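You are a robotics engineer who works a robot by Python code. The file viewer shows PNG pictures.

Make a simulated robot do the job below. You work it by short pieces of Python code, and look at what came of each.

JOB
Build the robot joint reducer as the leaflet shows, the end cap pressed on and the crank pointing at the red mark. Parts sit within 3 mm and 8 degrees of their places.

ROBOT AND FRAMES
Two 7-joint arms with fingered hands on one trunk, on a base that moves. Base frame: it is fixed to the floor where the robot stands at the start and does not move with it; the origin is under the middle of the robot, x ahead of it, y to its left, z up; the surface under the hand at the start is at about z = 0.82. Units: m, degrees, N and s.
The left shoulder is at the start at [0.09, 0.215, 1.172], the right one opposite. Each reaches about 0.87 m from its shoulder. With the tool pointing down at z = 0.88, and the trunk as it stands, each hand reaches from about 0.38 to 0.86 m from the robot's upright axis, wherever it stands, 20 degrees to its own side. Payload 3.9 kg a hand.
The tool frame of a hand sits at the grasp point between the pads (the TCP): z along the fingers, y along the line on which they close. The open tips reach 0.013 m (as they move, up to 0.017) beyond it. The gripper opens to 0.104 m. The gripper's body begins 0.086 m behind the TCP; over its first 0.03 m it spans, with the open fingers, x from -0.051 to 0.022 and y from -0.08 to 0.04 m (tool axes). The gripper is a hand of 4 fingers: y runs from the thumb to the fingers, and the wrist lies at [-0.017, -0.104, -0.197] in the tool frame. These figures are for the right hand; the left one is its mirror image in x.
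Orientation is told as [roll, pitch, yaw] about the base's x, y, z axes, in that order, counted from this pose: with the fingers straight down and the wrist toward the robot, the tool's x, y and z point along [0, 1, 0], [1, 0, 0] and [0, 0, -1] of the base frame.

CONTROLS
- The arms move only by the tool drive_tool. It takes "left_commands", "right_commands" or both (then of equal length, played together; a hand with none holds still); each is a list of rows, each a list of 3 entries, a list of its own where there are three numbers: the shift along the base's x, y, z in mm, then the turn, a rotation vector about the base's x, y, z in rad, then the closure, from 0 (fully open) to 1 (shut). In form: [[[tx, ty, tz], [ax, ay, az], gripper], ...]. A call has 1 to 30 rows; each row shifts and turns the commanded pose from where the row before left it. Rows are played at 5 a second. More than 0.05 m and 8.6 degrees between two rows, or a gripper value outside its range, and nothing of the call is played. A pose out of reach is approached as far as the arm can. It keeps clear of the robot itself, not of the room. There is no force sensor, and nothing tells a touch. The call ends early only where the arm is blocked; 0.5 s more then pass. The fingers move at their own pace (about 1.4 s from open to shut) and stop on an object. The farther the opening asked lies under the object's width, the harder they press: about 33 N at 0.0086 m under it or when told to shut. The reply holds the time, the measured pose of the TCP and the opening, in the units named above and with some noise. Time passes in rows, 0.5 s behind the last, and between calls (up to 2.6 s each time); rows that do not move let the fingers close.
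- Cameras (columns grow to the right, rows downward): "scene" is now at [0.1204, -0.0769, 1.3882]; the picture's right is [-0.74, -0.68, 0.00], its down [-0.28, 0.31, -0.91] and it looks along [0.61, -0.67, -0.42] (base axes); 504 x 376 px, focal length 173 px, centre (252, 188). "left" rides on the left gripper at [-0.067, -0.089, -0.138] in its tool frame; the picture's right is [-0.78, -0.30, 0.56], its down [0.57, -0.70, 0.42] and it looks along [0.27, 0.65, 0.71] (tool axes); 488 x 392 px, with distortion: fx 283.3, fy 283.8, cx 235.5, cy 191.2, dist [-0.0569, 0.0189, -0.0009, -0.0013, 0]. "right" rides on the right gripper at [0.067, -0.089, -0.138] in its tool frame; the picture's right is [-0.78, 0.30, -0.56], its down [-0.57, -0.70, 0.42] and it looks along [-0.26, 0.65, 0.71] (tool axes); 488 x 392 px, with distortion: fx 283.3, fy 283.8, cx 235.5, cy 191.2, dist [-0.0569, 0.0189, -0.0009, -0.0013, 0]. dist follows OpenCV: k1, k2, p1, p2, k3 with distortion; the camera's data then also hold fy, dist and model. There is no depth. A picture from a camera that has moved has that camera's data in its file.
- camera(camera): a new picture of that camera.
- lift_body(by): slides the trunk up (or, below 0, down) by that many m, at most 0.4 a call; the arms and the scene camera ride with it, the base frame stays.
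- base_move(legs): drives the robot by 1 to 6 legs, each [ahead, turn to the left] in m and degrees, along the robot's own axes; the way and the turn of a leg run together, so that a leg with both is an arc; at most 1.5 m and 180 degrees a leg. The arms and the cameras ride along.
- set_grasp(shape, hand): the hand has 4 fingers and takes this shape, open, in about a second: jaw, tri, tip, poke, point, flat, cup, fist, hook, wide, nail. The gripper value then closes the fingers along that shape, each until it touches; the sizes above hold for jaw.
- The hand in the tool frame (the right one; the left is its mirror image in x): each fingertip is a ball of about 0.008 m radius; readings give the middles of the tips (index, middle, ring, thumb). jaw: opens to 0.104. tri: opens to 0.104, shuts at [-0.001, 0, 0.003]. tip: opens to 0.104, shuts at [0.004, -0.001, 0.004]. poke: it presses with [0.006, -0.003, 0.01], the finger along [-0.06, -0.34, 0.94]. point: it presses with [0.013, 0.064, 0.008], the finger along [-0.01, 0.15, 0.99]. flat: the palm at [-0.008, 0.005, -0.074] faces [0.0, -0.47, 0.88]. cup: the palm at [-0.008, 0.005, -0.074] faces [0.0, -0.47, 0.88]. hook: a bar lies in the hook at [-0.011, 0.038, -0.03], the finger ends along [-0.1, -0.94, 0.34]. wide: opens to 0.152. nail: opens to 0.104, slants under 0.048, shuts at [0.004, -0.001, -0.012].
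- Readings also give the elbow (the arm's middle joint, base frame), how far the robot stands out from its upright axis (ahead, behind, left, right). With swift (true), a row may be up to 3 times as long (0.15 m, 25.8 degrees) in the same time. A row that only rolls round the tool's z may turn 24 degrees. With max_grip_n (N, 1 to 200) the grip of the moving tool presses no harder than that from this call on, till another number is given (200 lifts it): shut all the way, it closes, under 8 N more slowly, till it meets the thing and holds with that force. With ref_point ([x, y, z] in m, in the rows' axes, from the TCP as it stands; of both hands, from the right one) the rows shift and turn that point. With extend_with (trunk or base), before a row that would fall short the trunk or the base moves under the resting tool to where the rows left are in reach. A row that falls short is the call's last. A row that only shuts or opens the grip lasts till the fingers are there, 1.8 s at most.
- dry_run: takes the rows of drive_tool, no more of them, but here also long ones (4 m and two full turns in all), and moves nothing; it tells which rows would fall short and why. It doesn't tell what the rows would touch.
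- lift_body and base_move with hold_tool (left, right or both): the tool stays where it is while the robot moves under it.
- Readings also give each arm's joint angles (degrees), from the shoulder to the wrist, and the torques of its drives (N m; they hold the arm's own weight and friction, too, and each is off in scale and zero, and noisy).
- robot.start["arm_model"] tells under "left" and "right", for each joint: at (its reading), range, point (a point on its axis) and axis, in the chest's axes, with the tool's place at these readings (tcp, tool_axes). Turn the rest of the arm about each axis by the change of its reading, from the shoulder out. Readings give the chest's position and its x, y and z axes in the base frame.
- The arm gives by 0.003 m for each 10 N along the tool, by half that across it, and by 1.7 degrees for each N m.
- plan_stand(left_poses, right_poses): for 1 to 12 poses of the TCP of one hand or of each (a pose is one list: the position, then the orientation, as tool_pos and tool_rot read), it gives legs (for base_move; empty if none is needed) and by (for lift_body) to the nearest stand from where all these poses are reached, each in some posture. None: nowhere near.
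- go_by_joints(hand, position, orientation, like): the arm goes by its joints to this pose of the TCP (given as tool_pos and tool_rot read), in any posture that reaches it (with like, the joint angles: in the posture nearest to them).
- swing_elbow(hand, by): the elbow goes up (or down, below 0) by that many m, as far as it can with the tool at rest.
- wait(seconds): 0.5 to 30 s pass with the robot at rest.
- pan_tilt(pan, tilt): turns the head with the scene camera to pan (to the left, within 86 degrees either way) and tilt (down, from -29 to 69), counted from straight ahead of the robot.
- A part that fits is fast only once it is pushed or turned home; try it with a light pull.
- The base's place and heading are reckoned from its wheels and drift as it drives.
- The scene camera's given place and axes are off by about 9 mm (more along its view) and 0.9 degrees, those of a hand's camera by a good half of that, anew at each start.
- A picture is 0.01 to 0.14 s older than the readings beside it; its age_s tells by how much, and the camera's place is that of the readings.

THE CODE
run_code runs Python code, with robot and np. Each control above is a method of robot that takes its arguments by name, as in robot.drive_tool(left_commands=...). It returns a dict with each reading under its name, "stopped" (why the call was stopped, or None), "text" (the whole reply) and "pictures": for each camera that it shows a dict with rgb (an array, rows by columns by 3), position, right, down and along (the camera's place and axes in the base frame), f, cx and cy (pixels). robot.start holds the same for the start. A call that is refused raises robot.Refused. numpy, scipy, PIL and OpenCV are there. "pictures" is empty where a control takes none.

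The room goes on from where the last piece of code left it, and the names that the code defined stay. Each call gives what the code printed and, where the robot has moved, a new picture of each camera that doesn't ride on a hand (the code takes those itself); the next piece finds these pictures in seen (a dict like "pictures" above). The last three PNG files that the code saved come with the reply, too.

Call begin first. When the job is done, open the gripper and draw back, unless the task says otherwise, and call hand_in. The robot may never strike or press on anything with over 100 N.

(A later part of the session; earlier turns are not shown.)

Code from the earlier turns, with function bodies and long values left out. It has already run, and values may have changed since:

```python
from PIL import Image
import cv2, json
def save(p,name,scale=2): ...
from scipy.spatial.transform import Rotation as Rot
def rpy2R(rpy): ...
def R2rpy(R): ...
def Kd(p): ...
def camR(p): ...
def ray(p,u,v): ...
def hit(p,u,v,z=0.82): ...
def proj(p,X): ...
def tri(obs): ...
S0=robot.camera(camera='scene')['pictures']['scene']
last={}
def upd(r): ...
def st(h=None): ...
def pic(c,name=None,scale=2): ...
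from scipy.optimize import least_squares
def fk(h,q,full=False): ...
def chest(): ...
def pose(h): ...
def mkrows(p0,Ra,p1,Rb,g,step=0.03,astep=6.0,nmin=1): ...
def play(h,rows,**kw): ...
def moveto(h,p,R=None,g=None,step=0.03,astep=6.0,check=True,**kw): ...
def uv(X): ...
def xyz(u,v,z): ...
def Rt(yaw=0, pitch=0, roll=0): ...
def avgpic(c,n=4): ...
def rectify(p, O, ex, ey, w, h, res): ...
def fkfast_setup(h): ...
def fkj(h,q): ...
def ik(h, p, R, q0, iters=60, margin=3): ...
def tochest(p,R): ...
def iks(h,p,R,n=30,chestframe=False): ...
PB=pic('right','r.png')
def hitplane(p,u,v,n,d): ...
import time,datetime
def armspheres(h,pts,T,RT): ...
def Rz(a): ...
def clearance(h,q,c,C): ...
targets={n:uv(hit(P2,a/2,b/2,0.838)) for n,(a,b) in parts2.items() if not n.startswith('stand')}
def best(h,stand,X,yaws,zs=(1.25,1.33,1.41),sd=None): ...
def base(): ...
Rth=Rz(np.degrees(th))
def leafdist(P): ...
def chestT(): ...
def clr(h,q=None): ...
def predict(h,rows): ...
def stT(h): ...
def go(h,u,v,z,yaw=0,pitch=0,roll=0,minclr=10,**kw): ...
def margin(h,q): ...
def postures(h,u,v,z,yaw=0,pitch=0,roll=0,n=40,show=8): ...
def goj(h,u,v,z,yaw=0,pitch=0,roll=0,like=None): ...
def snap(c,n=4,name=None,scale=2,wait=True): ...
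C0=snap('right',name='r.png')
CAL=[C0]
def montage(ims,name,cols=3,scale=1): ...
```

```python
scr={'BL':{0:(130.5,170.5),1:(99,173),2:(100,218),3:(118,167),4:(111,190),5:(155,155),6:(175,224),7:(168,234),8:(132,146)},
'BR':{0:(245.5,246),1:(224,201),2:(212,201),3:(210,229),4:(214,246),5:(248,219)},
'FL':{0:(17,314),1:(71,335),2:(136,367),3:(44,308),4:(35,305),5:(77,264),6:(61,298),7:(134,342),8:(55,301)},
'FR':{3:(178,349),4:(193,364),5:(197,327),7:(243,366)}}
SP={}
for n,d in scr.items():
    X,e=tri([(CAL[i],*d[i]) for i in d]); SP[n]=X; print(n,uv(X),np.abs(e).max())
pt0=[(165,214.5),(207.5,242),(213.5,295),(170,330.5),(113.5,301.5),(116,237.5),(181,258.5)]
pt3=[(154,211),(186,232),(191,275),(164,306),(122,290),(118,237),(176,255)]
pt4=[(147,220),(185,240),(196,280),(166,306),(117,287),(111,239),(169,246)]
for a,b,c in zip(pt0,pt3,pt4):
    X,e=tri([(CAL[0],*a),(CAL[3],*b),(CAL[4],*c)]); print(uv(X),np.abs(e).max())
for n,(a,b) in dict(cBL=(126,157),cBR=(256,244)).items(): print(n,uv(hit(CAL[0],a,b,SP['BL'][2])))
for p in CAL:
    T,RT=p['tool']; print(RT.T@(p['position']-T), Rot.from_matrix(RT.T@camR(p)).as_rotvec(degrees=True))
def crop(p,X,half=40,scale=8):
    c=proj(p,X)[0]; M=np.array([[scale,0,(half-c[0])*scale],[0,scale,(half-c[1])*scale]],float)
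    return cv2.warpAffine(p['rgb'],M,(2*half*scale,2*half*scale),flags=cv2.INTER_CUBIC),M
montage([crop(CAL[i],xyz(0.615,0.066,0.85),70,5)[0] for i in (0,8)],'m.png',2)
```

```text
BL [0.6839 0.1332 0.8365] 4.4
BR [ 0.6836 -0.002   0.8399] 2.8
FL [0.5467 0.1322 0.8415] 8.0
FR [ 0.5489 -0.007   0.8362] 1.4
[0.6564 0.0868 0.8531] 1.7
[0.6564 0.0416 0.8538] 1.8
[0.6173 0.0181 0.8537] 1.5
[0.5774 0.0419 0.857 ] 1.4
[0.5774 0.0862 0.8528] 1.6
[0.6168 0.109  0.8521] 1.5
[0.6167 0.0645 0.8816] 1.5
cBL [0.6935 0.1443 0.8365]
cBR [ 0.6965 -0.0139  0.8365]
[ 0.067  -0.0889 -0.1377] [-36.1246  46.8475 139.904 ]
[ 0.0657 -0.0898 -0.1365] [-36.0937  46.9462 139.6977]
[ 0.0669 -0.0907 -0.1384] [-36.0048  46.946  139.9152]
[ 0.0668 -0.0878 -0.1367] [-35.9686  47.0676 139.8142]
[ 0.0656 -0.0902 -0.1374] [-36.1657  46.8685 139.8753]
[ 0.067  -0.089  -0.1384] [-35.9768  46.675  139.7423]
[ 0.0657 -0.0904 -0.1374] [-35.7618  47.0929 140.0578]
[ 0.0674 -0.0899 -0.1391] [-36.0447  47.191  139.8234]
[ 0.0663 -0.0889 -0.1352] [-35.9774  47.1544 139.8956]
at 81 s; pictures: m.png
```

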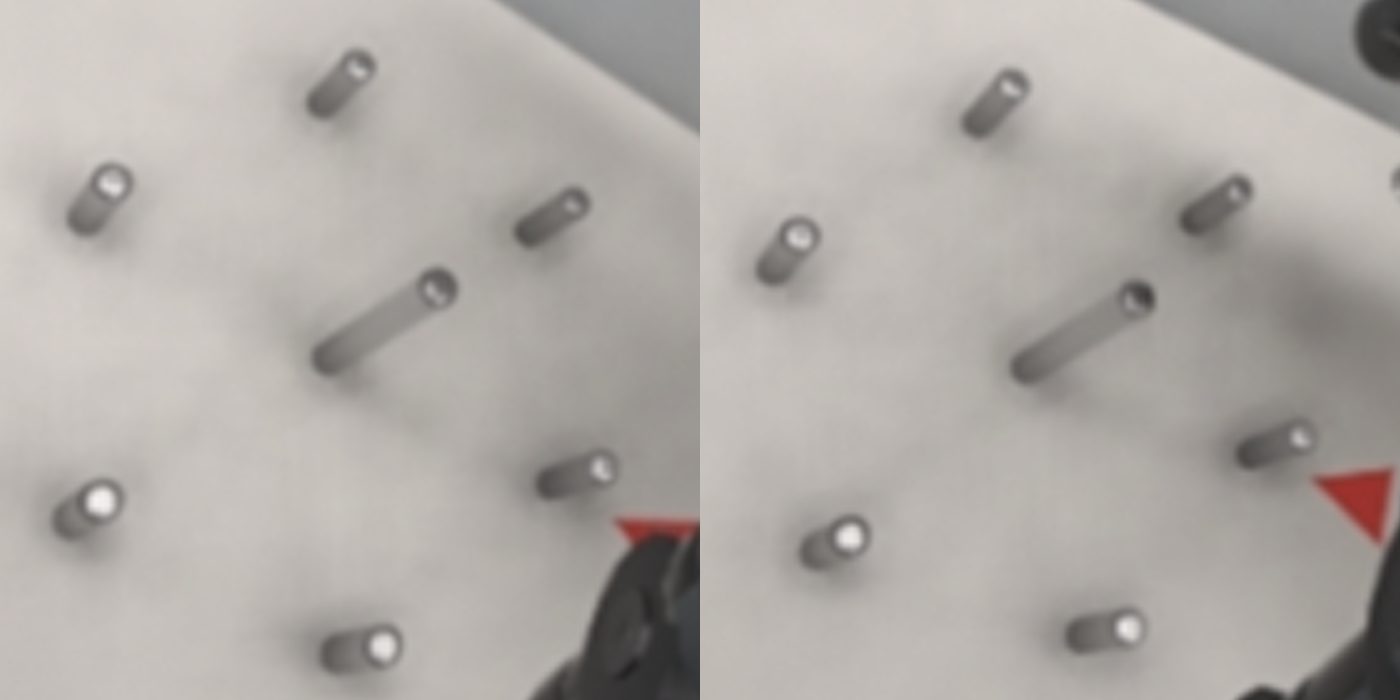

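```python
from scipy.ndimage import map_coordinates, gaussian_filter, binary_dilation, binary_opening
def rv2R(v): return cv2.Rodrigues(np.array(v,float))[0]
def pj(p,Rc,tc,X):
    Xc=(X-tc)@Rc; x=Xc[:,0]/Xc[:,2]; y=Xc[:,1]/Xc[:,2]; K,d=Kd(p); r2=x*x+y*y
    k=1+d[0]*r2+d[1]*r2*r2
    return np.c_[K[0,0]*(x*k+2*d[2]*x*y+d[3]*(r2+2*x*x))+K[0,2],K[1,1]*(y*k+d[2]*(r2+2*y*y)+2*d[3]*x*y)+K[1,2]]
def chans(p):
    if 'ch' not in p:
        f=p['rgb'].astype(float); g=f.mean(2); g=g*(150/np.percentile(g,80))
        s=f.sum(2)+30
        ch=[g,(f[...,0]-f[...,1])/s*400,(f[...,2]-f[...,0])/s*400,(f[...,0]-f[...,2])/s*400]
        p['ch']=[gaussian_filter(c,0.5) for c in ch]
        p['mask']=binary_dilation(binary_opening(g<78,iterations=4),iterations=4)
    return p['ch']
# an edge set: points, outward 3D directions, polarity (+1: inside brighter in channel, -1: inside darker, 0: any), channel
def seg(a,b,out,n,pol,ch=0,t0=0.1,t1=0.9):
    t=np.linspace(t0,t1,n)[:,None]; a=np.array(a,float); b=np.array(b,float)
    return np.c_[a+(b-a)*t,np.tile(b-a,(n,1)),np.tile(out,(n,1)),np.full(n,pol),np.full(n,ch)]
def arc(c,r,ex,ey,a0,a1,n,pol,ch=0):
    a=np.radians(np.linspace(a0,a1,n))[:,None]; o=np.cos(a)*ex+np.sin(a)*ey
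    return np.c_[c+r*o,-np.sin(a)*ex+np.cos(a)*ey,o,np.full(n,pol),np.full(n,ch)]
def cylframe(c,ax,cam):
    d=cam-c; ex=d-ax*(d@ax); ex/=np.linalg.norm(ex); return ex,np.cross(ax,ex)
def cyl(c,ax,r,h0,h1,cam,pol,ch=0,ns=4,bot=5,top=5,rt=None):
    ex,ey=cylframe(c,ax,cam); E=[]
    D=np.linalg.norm((cam-c)-ax*((cam-c)@ax)); s=min(r/D,0.9); co=np.sqrt(1-s*s)
    if ns:
        for sg in (1,-1):
            o=s*ex+sg*co*ey; E.append(seg(c+r*o+ax*h0,c+r*o+ax*h1,o,ns,pol,ch))
    if bot: E.append(arc(c+ax*h0,r,ex,ey,-70,70,bot,pol,ch))
    if top: E.append(arc(c+ax*h1,r if rt is None else rt,ex,ey,110,250,top,pol,ch))
    return np.vstack(E)
def xform(E,R,t):
    E=E.copy(); E[:,:3]=E[:,:3]@R.T+t; E[:,3:6]=E[:,3:6]@R.T; E[:,6:9]=E[:,6:9]@R.T; return E
def search(p,Rc,tc,E,rng_=3.0,thr=2.5,usemask=True):
    ch=chans(p); x=pj(p,Rc,tc,E[:,:3]); tn=E[:,3:6]/np.linalg.norm(E[:,3:6],axis=1)[:,None]
    t=pj(p,Rc,tc,E[:,:3]+1e-4*tn)-x; t/=np.linalg.norm(t,axis=1)[:,None]+1e-12; n=np.c_[t[:,1],-t[:,0]]
    o=pj(p,Rc,tc,E[:,:3]+1e-4*E[:,6:9])-x; n*=np.sign((n*o).sum(1))[:,None]
    s=np.arange(-rng_-0.75,rng_+0.76,0.25); H,W=ch[0].shape
    pos=x[:,None]+s[None,:,None]*n[:,None]; prof=np.zeros(pos.shape[:2])
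    for c in np.unique(E[:,10]).astype(int):
        k=E[:,10]==c
        prof[k]=np.mean([map_coordinates(ch[c],[(pos[k]+w*t[k][:,None])[...,1],(pos[k]+w*t[k][:,None])[...,0]],order=3,mode='nearest') for w in (-0.7,0,0.7)],0)
    g=-(prof[:,4:]-prof[:,:-4]); ss=s[2:-2]
    g=np.where(E[:,9:10]==0,np.abs(g),g*E[:,9:10])
    pk=(g[:,1:-1]>=g[:,:-2])&(g[:,1:-1]>=g[:,2:])
    sc=np.where(pk,g[:,1:-1]*np.exp(-0.5*(ss[1:-1]/(rng_*0.9))**2),-1); i=sc.argmax(1)+1; r=np.arange(len(E))
    a,b,c=g[r,i-1],g[r,i],g[r,i+1]; d=ss[i]+0.25*np.clip(0.5*(a-c)/(a-2*b+c-1e-9),-1,1)
    ok=(sc.max(1)>0)&(b>thr)&(x[:,0]>5)&(x[:,0]<W-6)&(x[:,1]>5)&(x[:,1]<H-6)
    xi=np.clip(np.round(x).astype(int),0,[W-1,H-1])
    if usemask: ok&=~p['mask'][xi[:,1],xi[:,0]]
    if 'excl' in p: ok&=~p['excl'][xi[:,1],xi[:,0]]
    return x+d[:,None]*n,n,ok
def edgefit(views,model,x0,prior=None,ranges=(5,3,2,1.5),sig=0.35,usemask=True,thr=2.5,scale=None):
    x=np.array(x0,float)
    for rg in ranges:
        M=[search(p,*model(x,i),rg,thr,usemask) for i,p in enumerate(views)]
        def res(x,raw=False):
            out=[]
            for i,p in enumerate(views):
                Rc,tc,E=model(x,i); m,n,ok=M[i]
                out.append((((pj(p,Rc,tc,E[:,:3])-m)*n).sum(1))[ok])
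            e=np.concatenate(out)
            if raw: return e
            s=max(sig,rg/5); e=np.sign(e)*np.sqrt(np.log1p((e/s)**2))
            return np.r_[e,prior(x)] if prior else e
        sol=least_squares(res,x,x_scale='jac' if scale is None else scale,max_nfev=15,diff_step=None); x=sol.x
    e=res(x,True)
    try: sd=np.sqrt(np.diag(np.linalg.inv(sol.jac.T@sol.jac)))
    except Exception: sd=None
    return x,dict(n=len(e),mad=float(np.median(np.abs(e))),sd=sd,M=M)
def overlay(p,Rc,tc,E,X=None,half=60,scale=6,M=None,c=None):
    if c is None: c=pj(p,Rc,tc,np.atleast_2d(E[:,:3].mean(0) if X is None else X))[0]
    A=np.array([[scale,0,(half-c[0])*scale],[0,scale,(half-c[1])*scale]],float)
    im=cv2.warpAffine(p['rgb'],A,(int(2*half*scale),int(2*half*scale)),flags=cv2.INTER_CUBIC)
    if E is not None:
        for q in pj(p,Rc,tc,E[:,:3]): cv2.circle(im,tuple(np.round((q*scale+A[:,2])*4).astype(int).tolist()),6,(0,255,0),-1,cv2.LINE_AA,2)
    return im
EZ=np.array([0,0,1.])
PINA=[0,60,120,180,240,300]   # angle from the mark direction (-v), counter-clockwise from above
def pinxy(k,R=0.045): a=np.radians(PINA[k]-90); return np.array([R*np.cos(a),R*np.sin(a),0])
def plateE(sh,cam,pins=range(6),center=True,outline=True):
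    hw,Rr_,rp,hp,hc,t0,t1,tw=sh[:8]; E=[]
    if outline:
        cs=[np.array([a,b,0])*hw for a,b in [(1,1),(1,-1),(-1,-1),(-1,1)]]
        for i in range(4):
            o=(cs[i]+cs[(i+1)%4]); o/=np.linalg.norm(o); E.append(seg(cs[i],cs[(i+1)%4],o,24,1,0,0.03,0.97))
        tp=[np.array([0,-t0,0.0003]),np.array([tw,-t1,0.0003]),np.array([-tw,-t1,0.0003])]; tc_=np.mean(tp,0)
        for i in range(3):
            o=(tp[i]+tp[(i+1)%3])/2-tc_; E.append(seg(tp[i],tp[(i+1)%3],o/np.linalg.norm(o),5,-1,0,0.2,0.8))
    for k in pins: E.append(cyl(pinxy(k,Rr_),EZ,rp,0,hp,cam,-1,ns=4,bot=4,top=4))
    if center: E.append(cyl(np.zeros(3),EZ,rp,0,hc,cam,-1,ns=8,bot=4,top=4))
    return np.vstack(E)
def plateRt(x): return Rth@Rz(x[3]),xyz(x[0],x[1],x[2])
def camcorr(p,X):
    Rg=camR(p); U_,_,Vt=np.linalg.svd(Rg); Rg=U_@Vt
    return Rg@rv2R(X[3:]),p['position']+Rg@X[:3]
# first: points only
def r0(x):
    Rp,tp=plateRt(x[6:10]); out=[]
    for n,d in scr.items():
        sgn={'BL':(1,1),'BR':(1,-1),'FL':(-1,1),'FR':(-1,-1)}[n]; Xw=Rp@np.array([sgn[0]*x[10],sgn[1]*x[10],0.0005])+tp
        for i in d: out.append(pj(CAL[i],*camcorr(CAL[i],x[:6]),Xw[None])[0]-d[i])
    return np.r_[np.concatenate(out),x[:3]/0.01,x[3:6]/0.02]
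s=least_squares(r0,[0,0,0,0,0,0,0.617,0.064,0.835,0,0.068],x_scale='jac'); print(s.x,np.abs(s.fun).max(),np.std(s.fun))
xr=s.x
```

```text
[-0.003  -0.0022 -0.0043  0.002  -0.011   0.0134  0.6164  0.0719  0.8333  0.3302  0.0695] 2.2413698926090433 0.7507075448847829
at 81 s; pictures: none, as the robot has not moved
```

```python
Rp,tp=plateRt(xr[6:10])
def toplate(p,X6,u,v,h=0):
    Rc,tc=camcorr(p,X6); q=dict(p); q['position']=tc; q['right'],q['down'],q['along']=Rc.T
    return Rp.T@(hit(q,u,v,tp[2]+h)-tp)
print([toplate(CAL[8],xr[:6],a,b) for a,b in [(235,266),(251,264),(249,279),(125,132.5)]])
def camview(p,X,d):
    Rc,tc=camcorr(p,X); return rv2R(d[3:])@Rc,tc+d[:3]
def mk_calmodel(views,fixshape=None):
    def model(x,i):
        Rc,tc=camview(views[i],x[:6],x[18+6*i:24+6*i]); Rp,tp=plateRt(x[6:10])
        return Rc,tc,xform(plateE(x[10:18],Rp.T@(tc-tp)),Rp,tp)
    return model
sh0=[0.08,0.045,0.003,0.018,0.046,0.061,0.077,0.008]
def calprior(x):
    d=x[18:].reshape(-1,6); return np.r_[(d[:,:3]/0.0006).ravel(),(d[:,3:]/np.radians(0.12)).ravel(),x[:3]/0.01,x[3:6]/0.02]
t0=time.time()
xc,info=edgefit(CAL,mk_calmodel(CAL),np.r_[xr[:10],sh0,np.zeros(6*len(CAL))],calprior,ranges=(4,2.5,1.5))
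print(time.time()-t0,info['n'],info['mad']); print(xc[:18]); print(info['sd'][:18]); print(np.c_[xc[18:].reshape(-1,6)[:,:3]*1000,np.degrees(xc[18:].reshape(-1,6)[:,3:])].round(2))
mdl=mk_calmodel(CAL)
montage([overlay(CAL[i],*mdl(xc,i),half=110,scale=3) for i in (0,3,4,8)],'m.png',2)
```

```text
[array([-0.001 , -0.0599,  0.    ]), array([ 0.0067, -0.077 ,  0.    ]), array([-0.0081, -0.0776,  0.    ]), array([0.0794, 0.0798, 0.    ])]
176.02970790863037 1839 0.11996701495964002
[-0.004  -0.0024 -0.0024  0.0002 -0.0072  0.0194  0.6171  0.0719  0.8317 -0.0516  0.0809  0.0457  0.0029  0.0203  0.0472  0.0598  0.077   0.0077]
[0.001  0.001  0.0015 0.0026 0.002  0.0032 0.0007 0.0007 0.0015 0.2479 0.0004 0.0002 0.     0.0002 0.0003 0.0005 0.0004 0.0002]
[[-0.34 -0.74  0.17 -0.02  0.01 -0.01]
 [-0.29  0.16 -0.48  0.05 -0.09 -0.07]
 [ 0.24 -0.74 -0.8  -0.01 -0.1   0.03]
 [-0.39  1.2   0.18  0.03  0.09 -0.05]
 [ 0.59 -0.37  0.34  0.07  0.12 -0.02]
 [ 0.07 -0.29 -0.12 -0.1  -0.1   0.02]
 [ 0.19 -0.15  0.23 -0.13 -0.06  0.03]
 [-0.34  0.56  0.04  0.04 -0.02  0.1 ]
 [ 0.29  0.38  0.44  0.01 -0.01 -0.05]]
at 81 s; pictures: m.png
```

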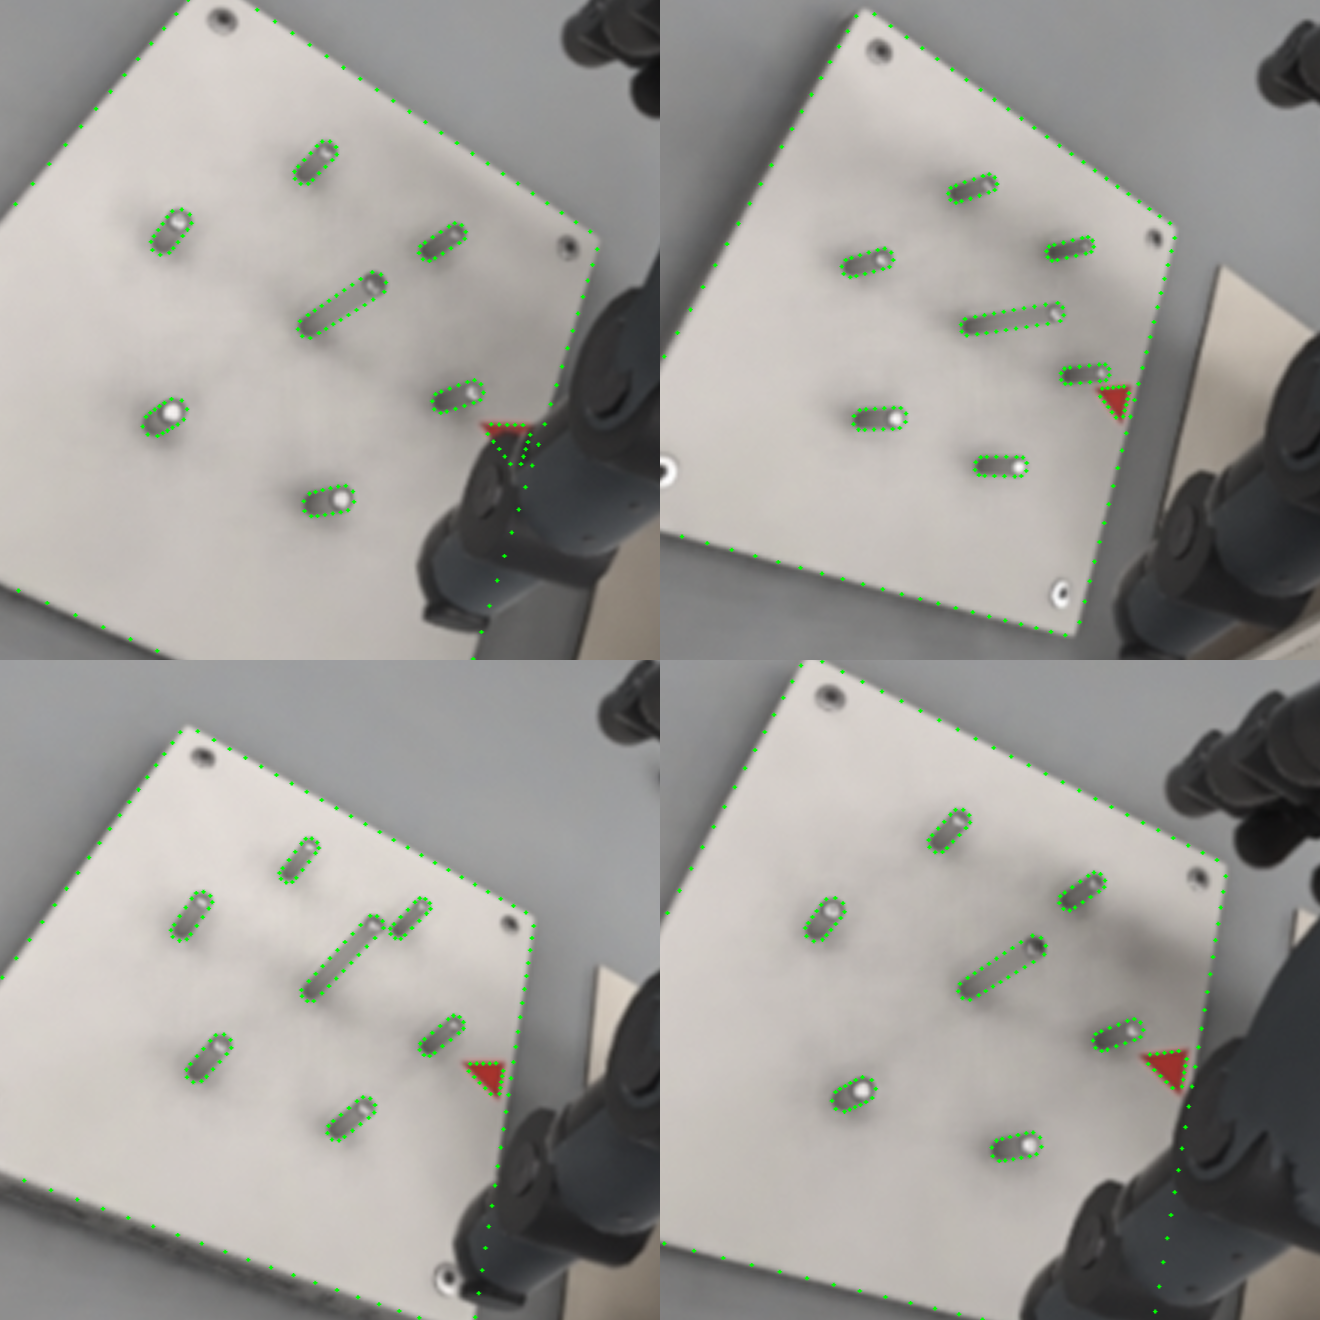

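```python
SH=xc[10:18]*0.045/xc[11]; print(SH)
XC={'right':xc[:6].copy(),'left':np.zeros(6)}
PL=xc[6:10].copy()
def platefit(p,h,PL0=None,ranges=(5,3,1.5),extra=None,**kw):
    # camera pose in the plate frame
    Rp,tp=plateRt(PL if PL0 is None else PL0); Rc,tc=camcorr(p,XC[h]); Rc0=Rp.T@Rc; tc0=Rp.T@(tc-tp)
    E=plateE(SH,tc0,**kw)
    if extra is not None: E=np.vstack([E,extra(tc0)])
    def model(x,i): return rv2R(x[3:])@Rc0,rv2R(x[3:])@tc0+x[:3],E
    x,info=edgefit([p],model,np.zeros(6),lambda x:np.r_[x[:3]/0.02,x[3:]/0.03],ranges=ranges)
    p['Rc'],p['tc'],p['E']=model(x,0); info['x']=x
    return info
t0=time.time()
for p in CAL:
    i=platefit(p,'right'); print(i['n'],round(i['mad'],3),i['x'],i['sd']*1000)
print(time.time()-t0)
def src_cam(p): 
    U_,_,Vt=np.linalg.svd(camR(p)); return np.array(p['position']),U_@Vt
def src_tool(p): return p['tool']
def src_fk(p,h='right'):
    T,RT,_,_=fkj(h,np.radians(p['q'])); c,C=p['chest']; return C@T+c,C@RT
def handeye(views,src,tilt=False):
    T,RT=src(views[0]); Rp,tp=plateRt(PL); Rx0=RT.T@Rp@views[0]['Rc']; tx0=RT.T@(Rp@views[0]['tc']+tp-T)
    def res(x):
        Rp,tp=plateRt(x[6:10]); out=[]
        if tilt: Rp=Rp@rv2R([x[10],x[11],0])
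        for p in views:
            T,RT=src(p); Rc=RT@Rx0@rv2R(x[3:6]); tc=T+RT@(tx0+x[:3])
            # error of the plate's origin and orientation as seen
            Rq=Rc@p['Rc'].T; tq=tc-Rq@p['tc']
            out.append(np.r_[(tq-tp)*1000,np.degrees(cv2.Rodrigues(Rq@Rp.T)[0][:,0])*5])
        return np.concatenate(out)
    s=least_squares(res,np.r_[np.zeros(6),PL,[0,0] if tilt else []],x_scale='jac')
    e=s.fun.reshape(-1,6); e[:,3:]/=5
    return tx0+s.x[:3],Rx0@rv2R(s.x[3:6]),s.x[6:],e
for src in (src_cam,src_tool,src_fk):
    tx,Rx,pl,e=handeye(CAL,src); print(src.__name__,tx,Rot.from_matrix(Rx).as_rotvec(degrees=True),pl,e.std(0))
```

```text
[0.0797 0.045  0.0029 0.02   0.0465 0.059  0.0759 0.0076]
190 0.132 [ 0.0012 -0.0016 -0.0032  0.0009  0.0001  0.0001] [0.0559 0.0354 0.1353 1.4501 1.5465 0.7378]
217 0.101 [ 0.001  -0.0011 -0.0043  0.0013 -0.0034 -0.0011] [0.0494 0.0497 0.1516 1.5956 1.7642 0.6838]
209 0.137 [ 0.0015 -0.0025 -0.005   0.0009 -0.0024  0.0008] [0.0473 0.0955 0.2001 1.873  1.9894 0.8819]
231 0.117 [-0.0001 -0.0013 -0.0037 -0.0017  0.0009 -0.0009] [0.0515 0.0848 0.1652 1.5278 1.5717 0.7082]
222 0.103 [ 0.0023 -0.0009 -0.0035  0.0011  0.0052 -0.0001] [0.0958 0.042  0.153  1.4232 1.4427 0.7771]
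228 0.119 [ 0.0019 -0.0014 -0.0046 -0.0022 -0.0056  0.0005] [0.0497 0.0493 0.1873 2.1636 2.3992 0.7905]
173 0.123 [ 0.0024 -0.0012 -0.0039 -0.004  -0.003   0.0003] [0.0901 0.0485 0.2412 2.3981 2.2437 1.0072]
157 0.11 [ 0.0009 -0.0004 -0.0061 -0.0041 -0.0082  0.0016] [0.0941 0.0836 0.3646 3.9703 3.2109 1.1613]
210 0.098 [ 0.0012 -0.0005 -0.0029 -0.0002  0.0006 -0.0012] [0.044  0.0362 0.1301 1.4745 1.6494 0.6217]
3.006587266921997
src_cam [-0.0039 -0.0011 -0.0006] [ 0.184  -0.453   0.9519] [0.6164 0.0721 0.8342 0.174 ] [0.5367 0.6991 0.8837 0.1892 0.1572 0.0556]
src_tool [ 0.0708 -0.0906 -0.1371] [-35.0844  47.5004 140.5978] [0.6162 0.0727 0.8352 0.2471] [0.6148 0.5463 0.632  0.1749 0.1886 0.0881]
src_fk [ 0.0712 -0.0909 -0.1358] [-35.044   47.5263 140.5486] [0.6156 0.0734 0.8335 0.2667] [0.548  0.5314 0.5036 0.1809 0.1523 0.0401]
at 81 s; pictures: none, as the robot has not moved
```

```python
print('legs',[uv(hit(S0,a/2,b/2,0.0)) for a,b in [(700,628),(745,642),(372,543),(342,535)]])
HE={'right':(np.array([0.071,-0.0907,-0.1363]),Rot.from_rotvec([-35.06,47.51,140.57],degrees=True).as_matrix())}
tx,Rx,pl,e=handeye(CAL,src_cam); XC['right']=np.r_[tx,cv2.Rodrigues(Rx)[0][:,0]]; PL=pl.copy(); print(XC,PL)
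go('right',0.62,0.07,1.05,10); go('right',0.68,0.04,1.18,20); go('right',0.70,-0.12,1.22,25)
upd(robot.lift_body(by=0.07)); stT('right'); stT('left')
def wrap(a): return (a+180)%360-180
def stand(u,v,hd):
    b=base(); d=np.array([u,v])-b[:2]; L=np.linalg.norm(d); a=np.degrees(np.arctan2(d[1],d[0]))
    opts=[(abs(wrap(a-b[2]))+abs(wrap(hd-a)),a,L),(abs(wrap(a+180-b[2]))+abs(wrap(hd-a-180)),a+180,-L)]
    _,a,L=min(opts); legs=[[0,float(wrap(a-b[2]))],[float(L),0],[0,float(wrap(hd-a))]]
    print(legs); r=upd(robot.base_move(legs=legs)); print('base',base()); return r
```

```text
legs [array([ 0.4883, -0.5192,  0.    ]), array([ 0.4826, -0.6503,  0.    ]), array([0.4828, 0.6289, 0.    ]), array([0.483 , 0.7537, 0.    ])]
{'right': array([-0.0039, -0.0011, -0.0006,  0.0032, -0.0079,  0.0166]), 'left': array([0., 0., 0., 0., 0., 0.])} [0.6164 0.0721 0.8342 0.174 ]
right uvz [0.6208 0.0698 1.0489] rpyT [ 0.  0. 10.] w 0.1038 q [89.5, 35.4, -105.8, 127.8, 35.5, -75.0, 117.1] clr [ 81. 135. 380.] chestz 1.3545
right uvz [0.6816 0.0387 1.1798] rpyT [ 0.1 -0.1 19.7] w 0.1038 q [101.7, 54.4, -94.6, 131.3, 57.3, -63.1, 90.5] clr [133. 180. 490.] chestz 1.3462
right uvz [ 0.6994 -0.1182  1.2195] rpyT [ 0.1  0.1 25.5] w 0.1038 q [99.9, 87.7, -93.8, 139.8, 70.9, -50.5, 57.8] clr [146. 194. 491.] chestz 1.3476
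right uvz [ 0.6982 -0.1181  1.2901] rpyT [ 0.1  0.1 25.5] w 0.1038 q [101.6, 87.7, -95.1, 139.7, 71.6, -50.3, 57.7] clr [211. 193. 559.] chestz 1.415
left uvz [0.5997 0.48   1.22  ] rpyT [ -0.2   0.  -20.2] w 0.1038 q [-20.5, 50.0, 41.9, 125.6, 77.2, -87.2, -15.4] clr [433. 245. 372.] chestz 1.415
at 87 s; pictures: scene
```

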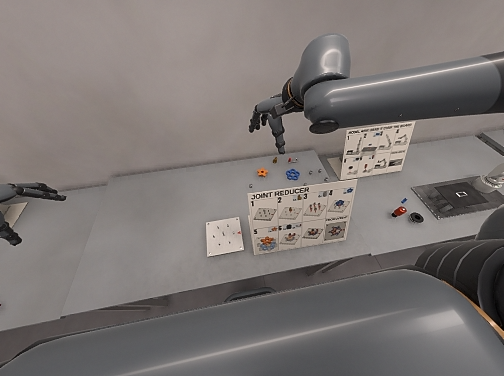

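```python
def nullsweep(h,pc,Rc,q0,step=8,n=25,marg=5):
    q,pts=ik(h,pc,Rc,q0,iters=40,margin=marg)
    if q is None: return []
    out=[q]
    for sg in (1,-1):
        qq=q.copy(); prev=None
        for _ in range(n):
            J=fkj(h,np.radians(qq))[3]; nv=np.linalg.svd(J)[2][-1]
            if prev is None: nv=nv*sg
            elif nv@prev<0: nv=-nv
            prev=nv; q2,_=ik(h,pc,Rc,qq+nv*step,iters=10,margin=marg)
            if q2 is None or np.linalg.norm(q2-qq)<step*0.3: break
            qq=q2; out.append(qq)
    return out
def bestq(h,stand,X,yaw,zc,sds,pitch=0,roll=0):
    C=Rz(stand[2]); c=np.array([stand[0],stand[1],zc]); b=None
    for s in sds:
        L=nullsweep(h,C.T@(X-c),C.T@rpy2R([roll,pitch,yaw]),s)
        for q in L:
            cl=clearance(h,q,c,C); sc=min(cl[0],cl[1]+0.02,cl[2])
            if b is None or sc>b[0]+1e-4: b=(sc,zc,q)
        if L: break
    return b
sdsR=[[60,50,-60,100,40,-60,60],[54,77,-25,81,75,-95,22],[40,30,0,90,30,-60,0]]
t0=time.time()
for stand_ in [(0.33,-0.15,30),(0.35,-0.19,35),(0.35,-0.12,30)]:
    print(stand_)
    for n,yaws in [('r2',[75,90,105,120]),('cap',[75,90,105,120]),('r1',[60,75,90]),('pinL',[-30,0,20]),('pinR',[-30,0,20])]:
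        s=''
        for y in yaws:
            bs=[b for b in [bestq('right',stand_,targets[n],y,zc,sdsR) for zc in (1.33,1.40,1.47)] if b]
            s+=f" {y}:"+(','.join(f"{b[0]*1000:.0f}@{b[1]}" for b in bs))
        print('  ',n,s)
print(time.time()-t0)
```

```text
(0.33, -0.15, 30)
   r2  75:15@1.33,3@1.4,-8@1.47 90:36@1.33,34@1.4,40@1.47 105:72@1.33,72@1.4,72@1.47 120:98@1.33,98@1.4,98@1.47
   cap  75:33@1.33,33@1.4,33@1.47 90:59@1.33,59@1.4,59@1.47 105:75@1.33,80@1.4,79@1.47 120:92@1.33,93@1.4,92@1.47
   r1  60:122@1.33,122@1.4,74@1.47 75:119@1.33,105@1.4,93@1.47 90:154@1.33,154@1.4,149@1.47
   pinL  -30:36@1.33,41@1.4,75@1.47 0:74@1.33,86@1.4,88@1.47 20:79@1.33,76@1.4,62@1.47
   pinR  -30:39@1.33,39@1.4,39@1.47 0:27@1.33,27@1.4,27@1.47 20:16@1.33,16@1.4,16@1.47
(0.35, -0.19, 35)
   r2  75:31@1.33,31@1.4,0@1.47 90:50@1.33,42@1.4,34@1.47 105:72@1.33,73@1.4,72@1.47 120:98@1.33,98@1.4,98@1.47
   cap  75:33@1.33,33@1.4,33@1.47 90:59@1.33,59@1.4,59@1.47 105:84@1.33,85@1.4,85@1.47 120:99@1.33,103@1.4,103@1.47
   r1  60:122@1.33,122@1.4,122@1.47 75:135@1.33,130@1.4,102@1.47 90:152@1.33,145@1.4,154@1.47
   pinL  -30:-12@1.33,43@1.4 0:75@1.33,93@1.4,82@1.47 20:81@1.33,78@1.4,63@1.47
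   pinR  -30:39@1.33,39@1.4,39@1.47 0:27@1.33,27@1.4,27@1.47 20:16@1.33,16@1.4,16@1.47
(0.35, -0.12, 30)
   r2  75:5@1.33,-4@1.4,-9@1.47 90:34@1.33,35@1.4,48@1.47 105:72@1.33,73@1.4,72@1.47 120:98@1.33,98@1.4,98@1.47
   cap  75:33@1.33,33@1.4,33@1.47 90:59@1.33,59@1.4,59@1.47 105:75@1.33,80@1.4,80@1.47 120:87@1.33,95@1.4,94@1.47
   r1  60:122@1.33,122@1.4,74@1.47 75:119@1.33,105@1.4,93@1.47 90:150@1.33,154@1.4,154@1.47
   pinL  -30:47@1.33,45@1.4,63@1.47 0:60@1.33,63@1.4,83@1.47 20:69@1.33,70@1.4,68@1.47
   pinR  -30:39@1.33,39@1.4,39@1.47 0:27@1.33,27@1.4,27@1.47 20:16@1.33,16@1.4,16@1.47
33.2671263217926
at 87 s; pictures: none, as the robot has not moved
```

```python
stand(0.335,-0.14,30); stT('right'); stT('left')
upd(robot.pan_tilt(pan=-45,tilt=55))
S3=pic('scene','s.png')
```

```text
[[0, -45.25686706048356], [0.19117990659522666, 0], [0, 75.55686706048357]]
base [ 0.3333 -0.1398 31.1   ]
right uvz [0.8211 0.0202 1.2897] rpyT [ 0.   0.  56.9] w 0.1038 q [101.4, 87.8, -94.8, 139.8, 71.5, -50.5, 57.7] clr [222. 193. 560.] chestz 1.416
left uvz [0.4247 0.4807 1.2185] rpyT [ 0.   0.1 11.7] w 0.1038 q [-20.5, 50.0, 41.7, 125.7, 76.7, -87.0, -14.9] clr [462. 245. 373.] chestz 1.416
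at 96 s; pictures: scene, s.png
```

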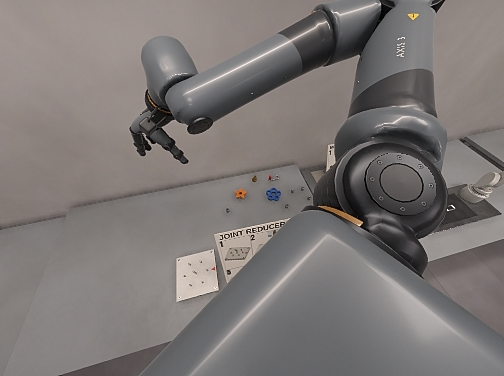

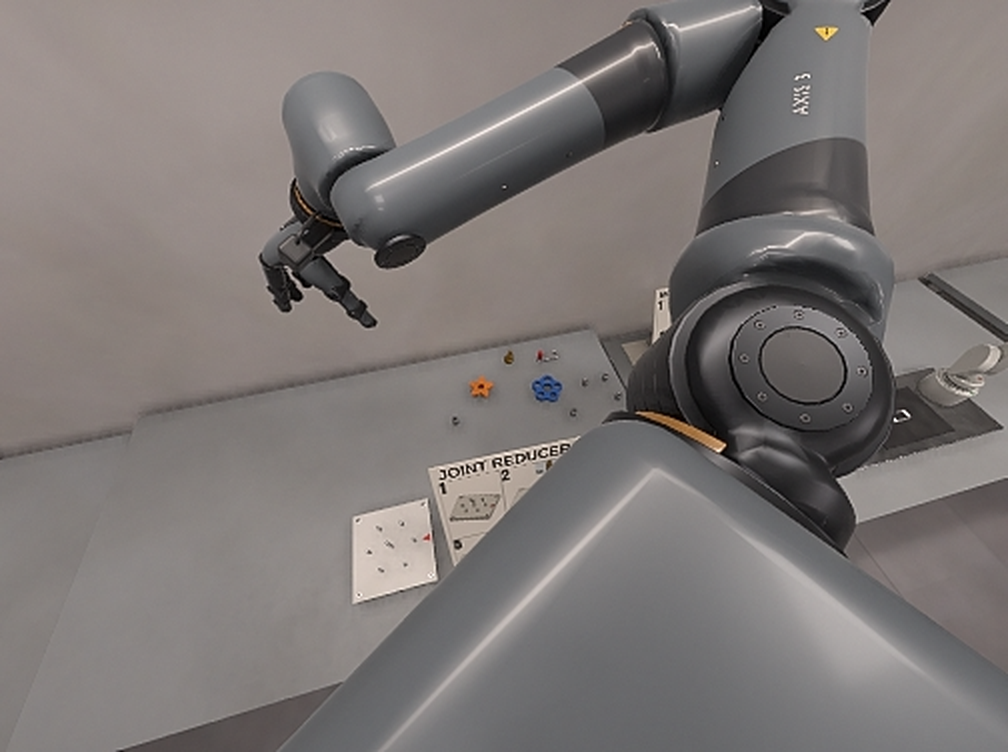

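```python
go('right',0.90,-0.20,1.2,70,minclr=30)
go('right',0.92,-0.28,1.05,70,minclr=30)
PV=[snap('right',name='a.png')]
go('right',0.96,-0.30,0.93,70,minclr=30)
PV.append(snap('right',name='b.png'))
```

```text
right uvz [ 0.8967 -0.1978  1.1984] rpyT [-0.1  0.1 70. ] w 0.1038 q [88.0, 119.2, -101.9, 133.8, 106.5, -34.9, -17.1] clr [152. 256. 528.] chestz 1.4143
right uvz [ 0.9234 -0.2815  1.0523] rpyT [-0.   0.1 70. ] w 0.1038 q [75.5, 106.9, -112.3, 113.3, 135.1, -20.0, -58.4] clr [126. 290. 381.] chestz 1.4143
right uvz [ 0.9593 -0.2998  0.9273] rpyT [ 0.1  0.  70.2] w 0.1038 q [39.5, 85.4, -82.7, 84.4, 153.5, -23.3, -83.2] clr [ 91. 289. 256.] chestz 1.4155
at 103 s; pictures: scene, a.png, b.png
```

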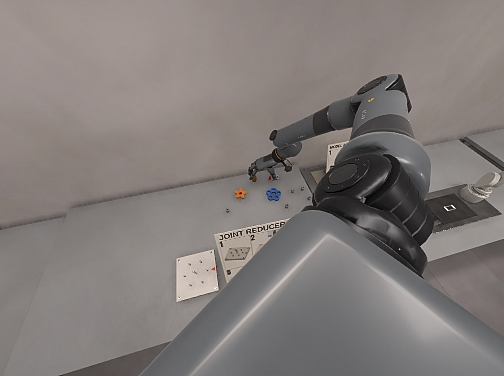

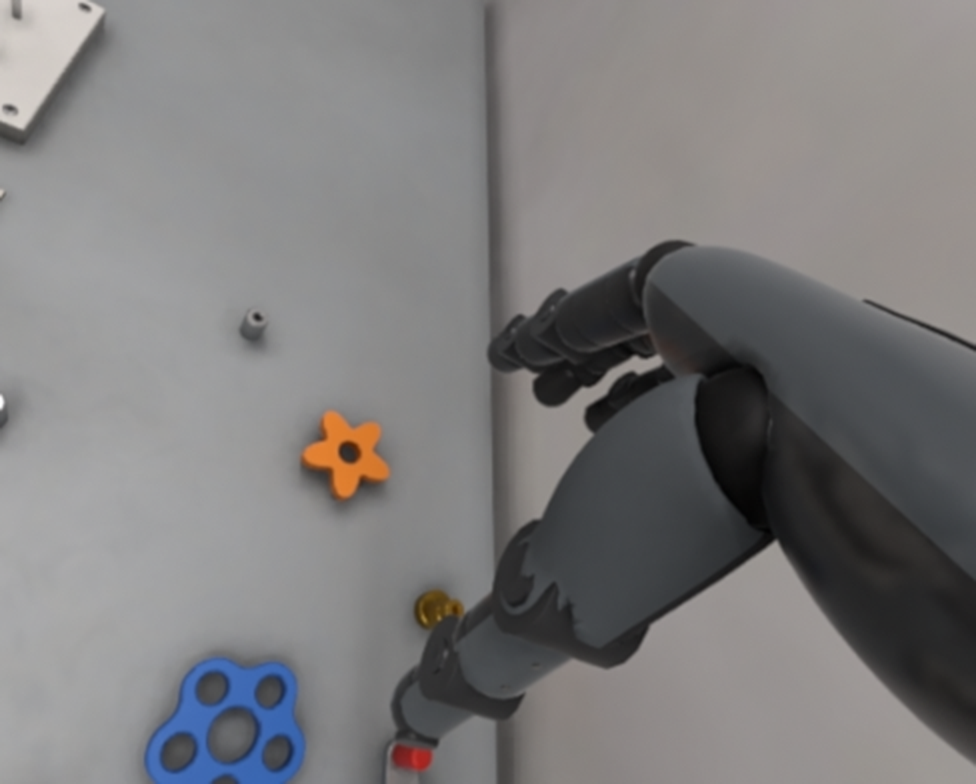

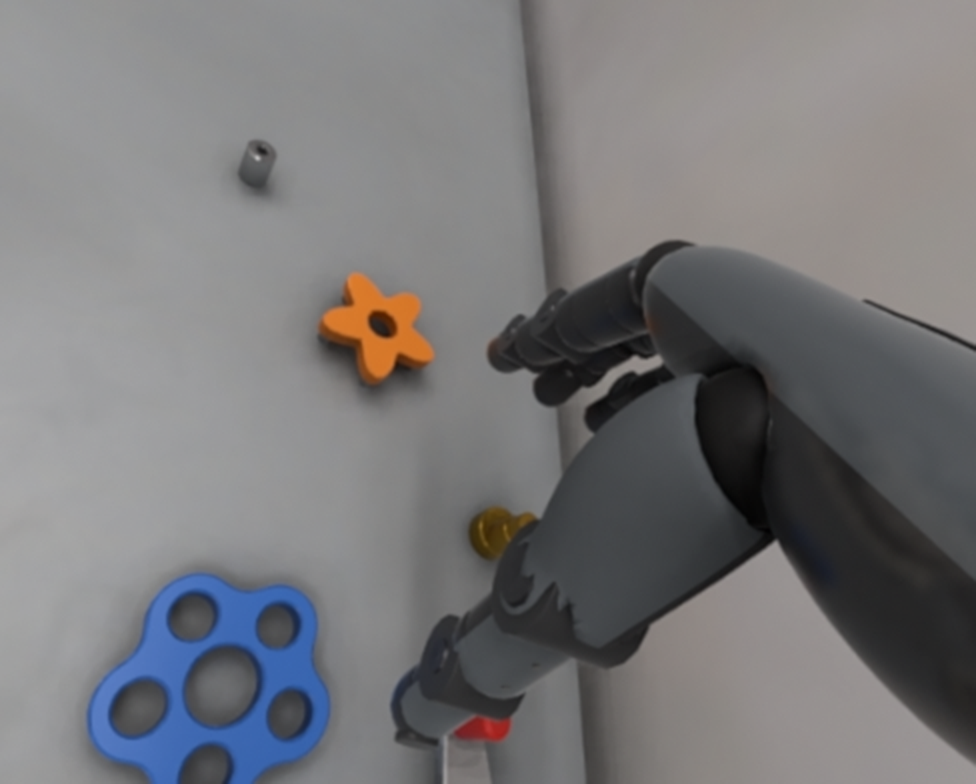

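```python
def cv(p,h='right'):
    Rc,tc=camcorr(p,XC[h]); q=dict(p); q['position']=Rth.T@tc; q['right'],q['down'],q['along']=(Rth.T@Rc).T; return q   # camera in the table frame
for p,pts in [(PV[0],[(488,20),(492,300),(497,770)]),(PV[1],[(522,10),(547,280),(582,770)])]:
    print([hit(cv(p),a/2,b/2,0.822) for a,b in pts])
go('right',0.99,-0.38,0.93,60,minclr=25); PV.append(snap('right'))
go('right',1.0,-0.33,0.92,45,minclr=20); PV.append(snap('right'))
go('right',0.97,-0.47,0.93,60,minclr=25); PV.append(snap('right'))
go('right',0.88,-0.50,0.96,80,minclr=25); PV.append(snap('right'))
montage([p['rgb'] for p in PV[2:]],'m.png',2,1.5)
```

```text
[array([1.0925, 0.6044, 0.822 ]), array([1.0884, 0.032 , 0.822 ]), array([ 1.0858, -0.37  ,  0.822 ])]
[array([1.0886, 0.3499, 0.822 ]), array([ 1.0864, -0.0701,  0.822 ]), array([ 1.0817, -0.3807,  0.822 ])]
right uvz [ 0.9889 -0.3787  0.9334] rpyT [ 0.5 -0.3 59.8] w 0.1038 q [20.2, 85.7, -59.9, 75.3, 149.4, -29.2, -79.0] clr [ 55. 295. 263.] chestz 1.4153
right uvz [ 0.9989 -0.3307  0.9168] rpyT [-0.3 -0.1 45. ] w 0.1038 q [37.6, 85.0, -84.4, 85.6, 133.0, -5.8, -44.3] clr [ 38. 289. 247.] chestz 1.4157
right uvz [ 0.9686 -0.4703  0.9313] rpyT [-0.1 -0.1 60.1] w 0.1038 q [-3.7, 81.0, -30.2, 66.3, 142.3, -41.6, -85.7] clr [ 50. 297. 261.] chestz 1.4161
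right uvz [ 0.882  -0.5006  0.961 ] rpyT [ 0.2  0.  80. ] w 0.1038 q [-29.8, 84.5, -7.1, 77.1, 141.9, -53.6, -101.9] clr [ 76. 299. 290.] chestz 1.4152
at 110 s; pictures: scene, m.png
```

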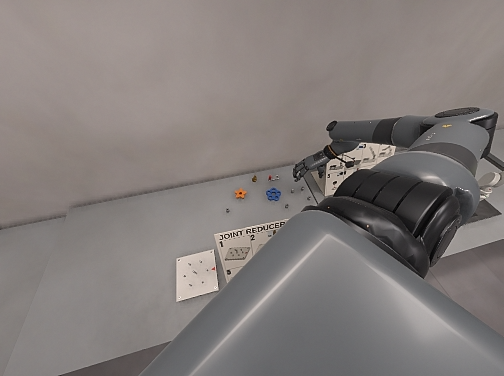

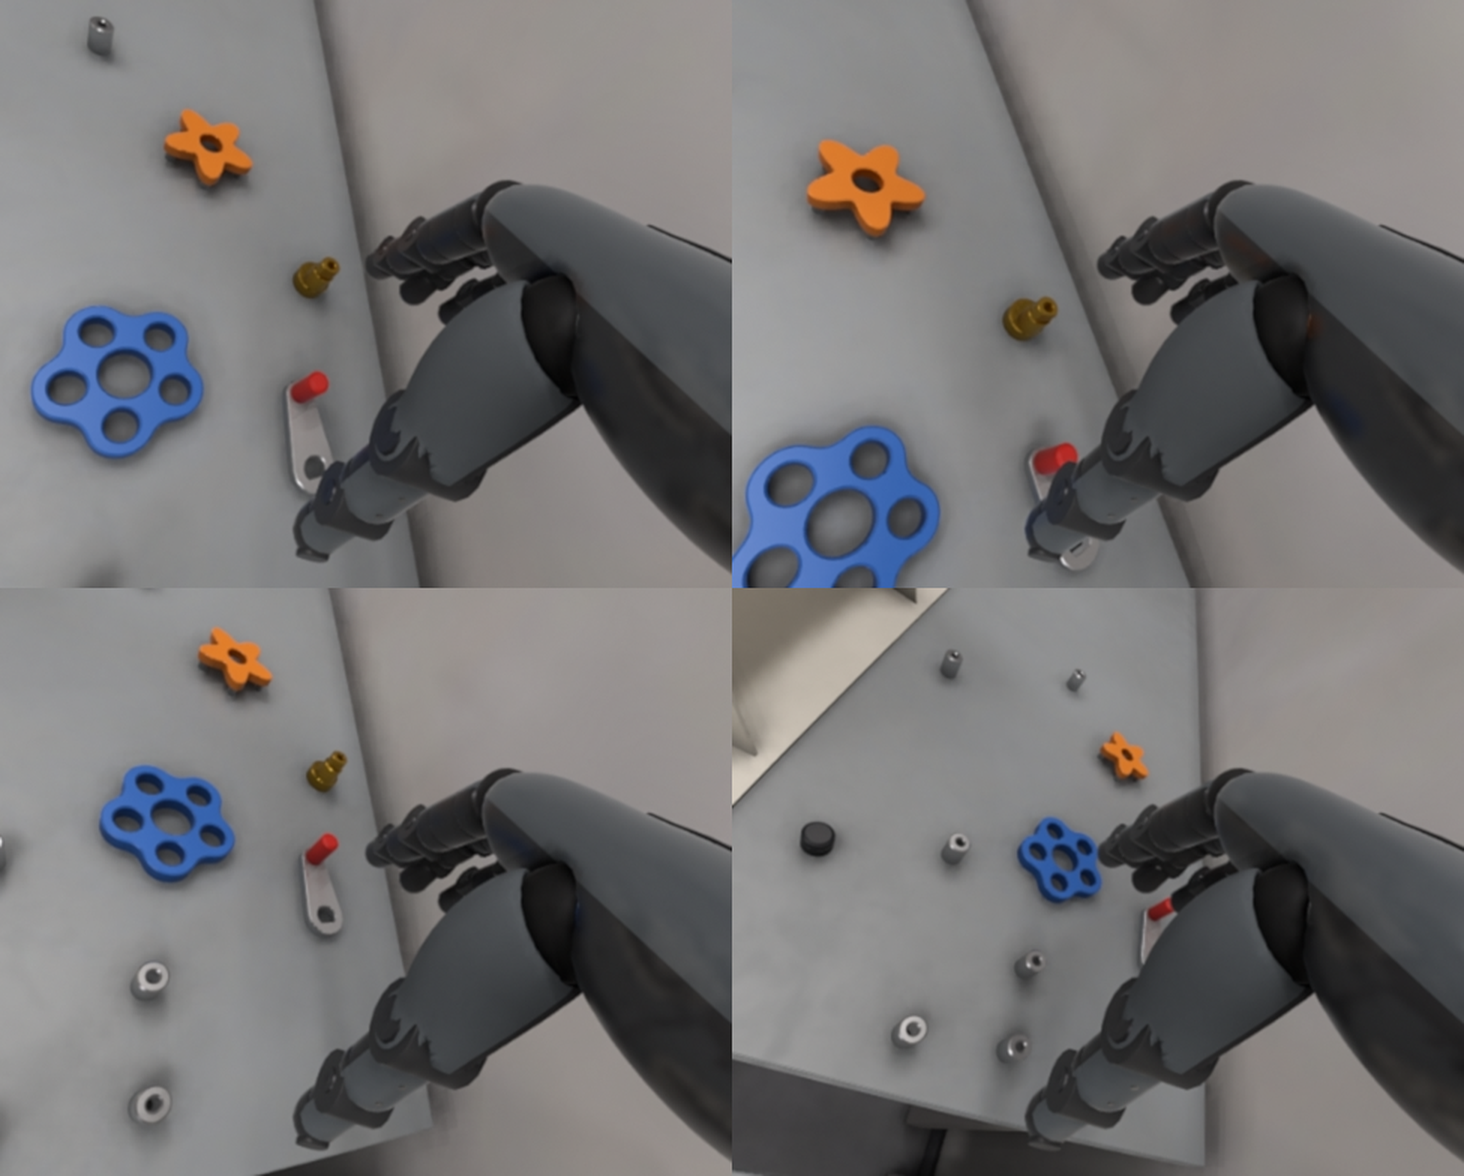

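```python
print('wall',[uv(hit(PB,a/2,b/2,0.0)) for a,b in [(590,105),(640,190),(672,243)]])
q=cv(PV[5]); print([hit(q,(a-732)/1.5,(b-588)/1.5,0.0) for a,b in [(930,1135),(922,1172)]])
ZT=0.822
camX=tri([(cv(PV[2]),331/1.5,264/1.5),(cv(PV[3]),(1047-732)/1.5,305/1.5),(cv(PV[4]),339/1.5,(758-588)/1.5),(cv(PV[0]),455/2,608/2)]); print(camX)
crX=tri([(cv(PV[2]),315/1.5,467/1.5),(cv(PV[4]),325/1.5,(914-588)/1.5)]); print(crX)
kn=tri([(cv(PV[2]),318/1.5,383/1.5),(cv(PV[3]),(1064-732)/1.5,456/1.5),(cv(PV[4]),328/1.5,(843-588)/1.5)]); print(kn)
def gam(im,g=0.6): return (255*(im/255.)**g).astype(np.uint8)
ims=[gam(crop(cv(PV[i]),camX[0]-[0,0,0.018],25,10)[0]) for i in (0,2,3,4)]+[crop(cv(PV[i]),crX[0]+[0,0.015,0],50,5)[0] for i in (2,4)]
montage(ims,'m.png',3)
```

```text
wall [array([-1.1033,  2.0638,  0.    ]), array([-0.5893,  2.1032,  0.    ]), array([-0.281 ,  2.1379,  0.    ])]
[array([ 1.0929, -0.538 ,  0.    ]), array([ 1.1002, -0.607 ,  0.    ])]
(array([ 1.0302, -0.276 ,  0.8549]), [array([-0. ,  0.5]), array([ 0.4, -0.7]), array([-0.1, -0.1]), array([-0.2,  0.1])])
(array([ 1.0143, -0.4049,  0.8301]), [array([0.1, 0. ]), array([-0.1, -0. ])])
(array([ 1.0101, -0.3597,  0.8516]), [array([-0.4,  0. ]), array([ 0.9, -0.3]), array([-0.3,  0. ])])
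at 110 s; pictures: m.png
```

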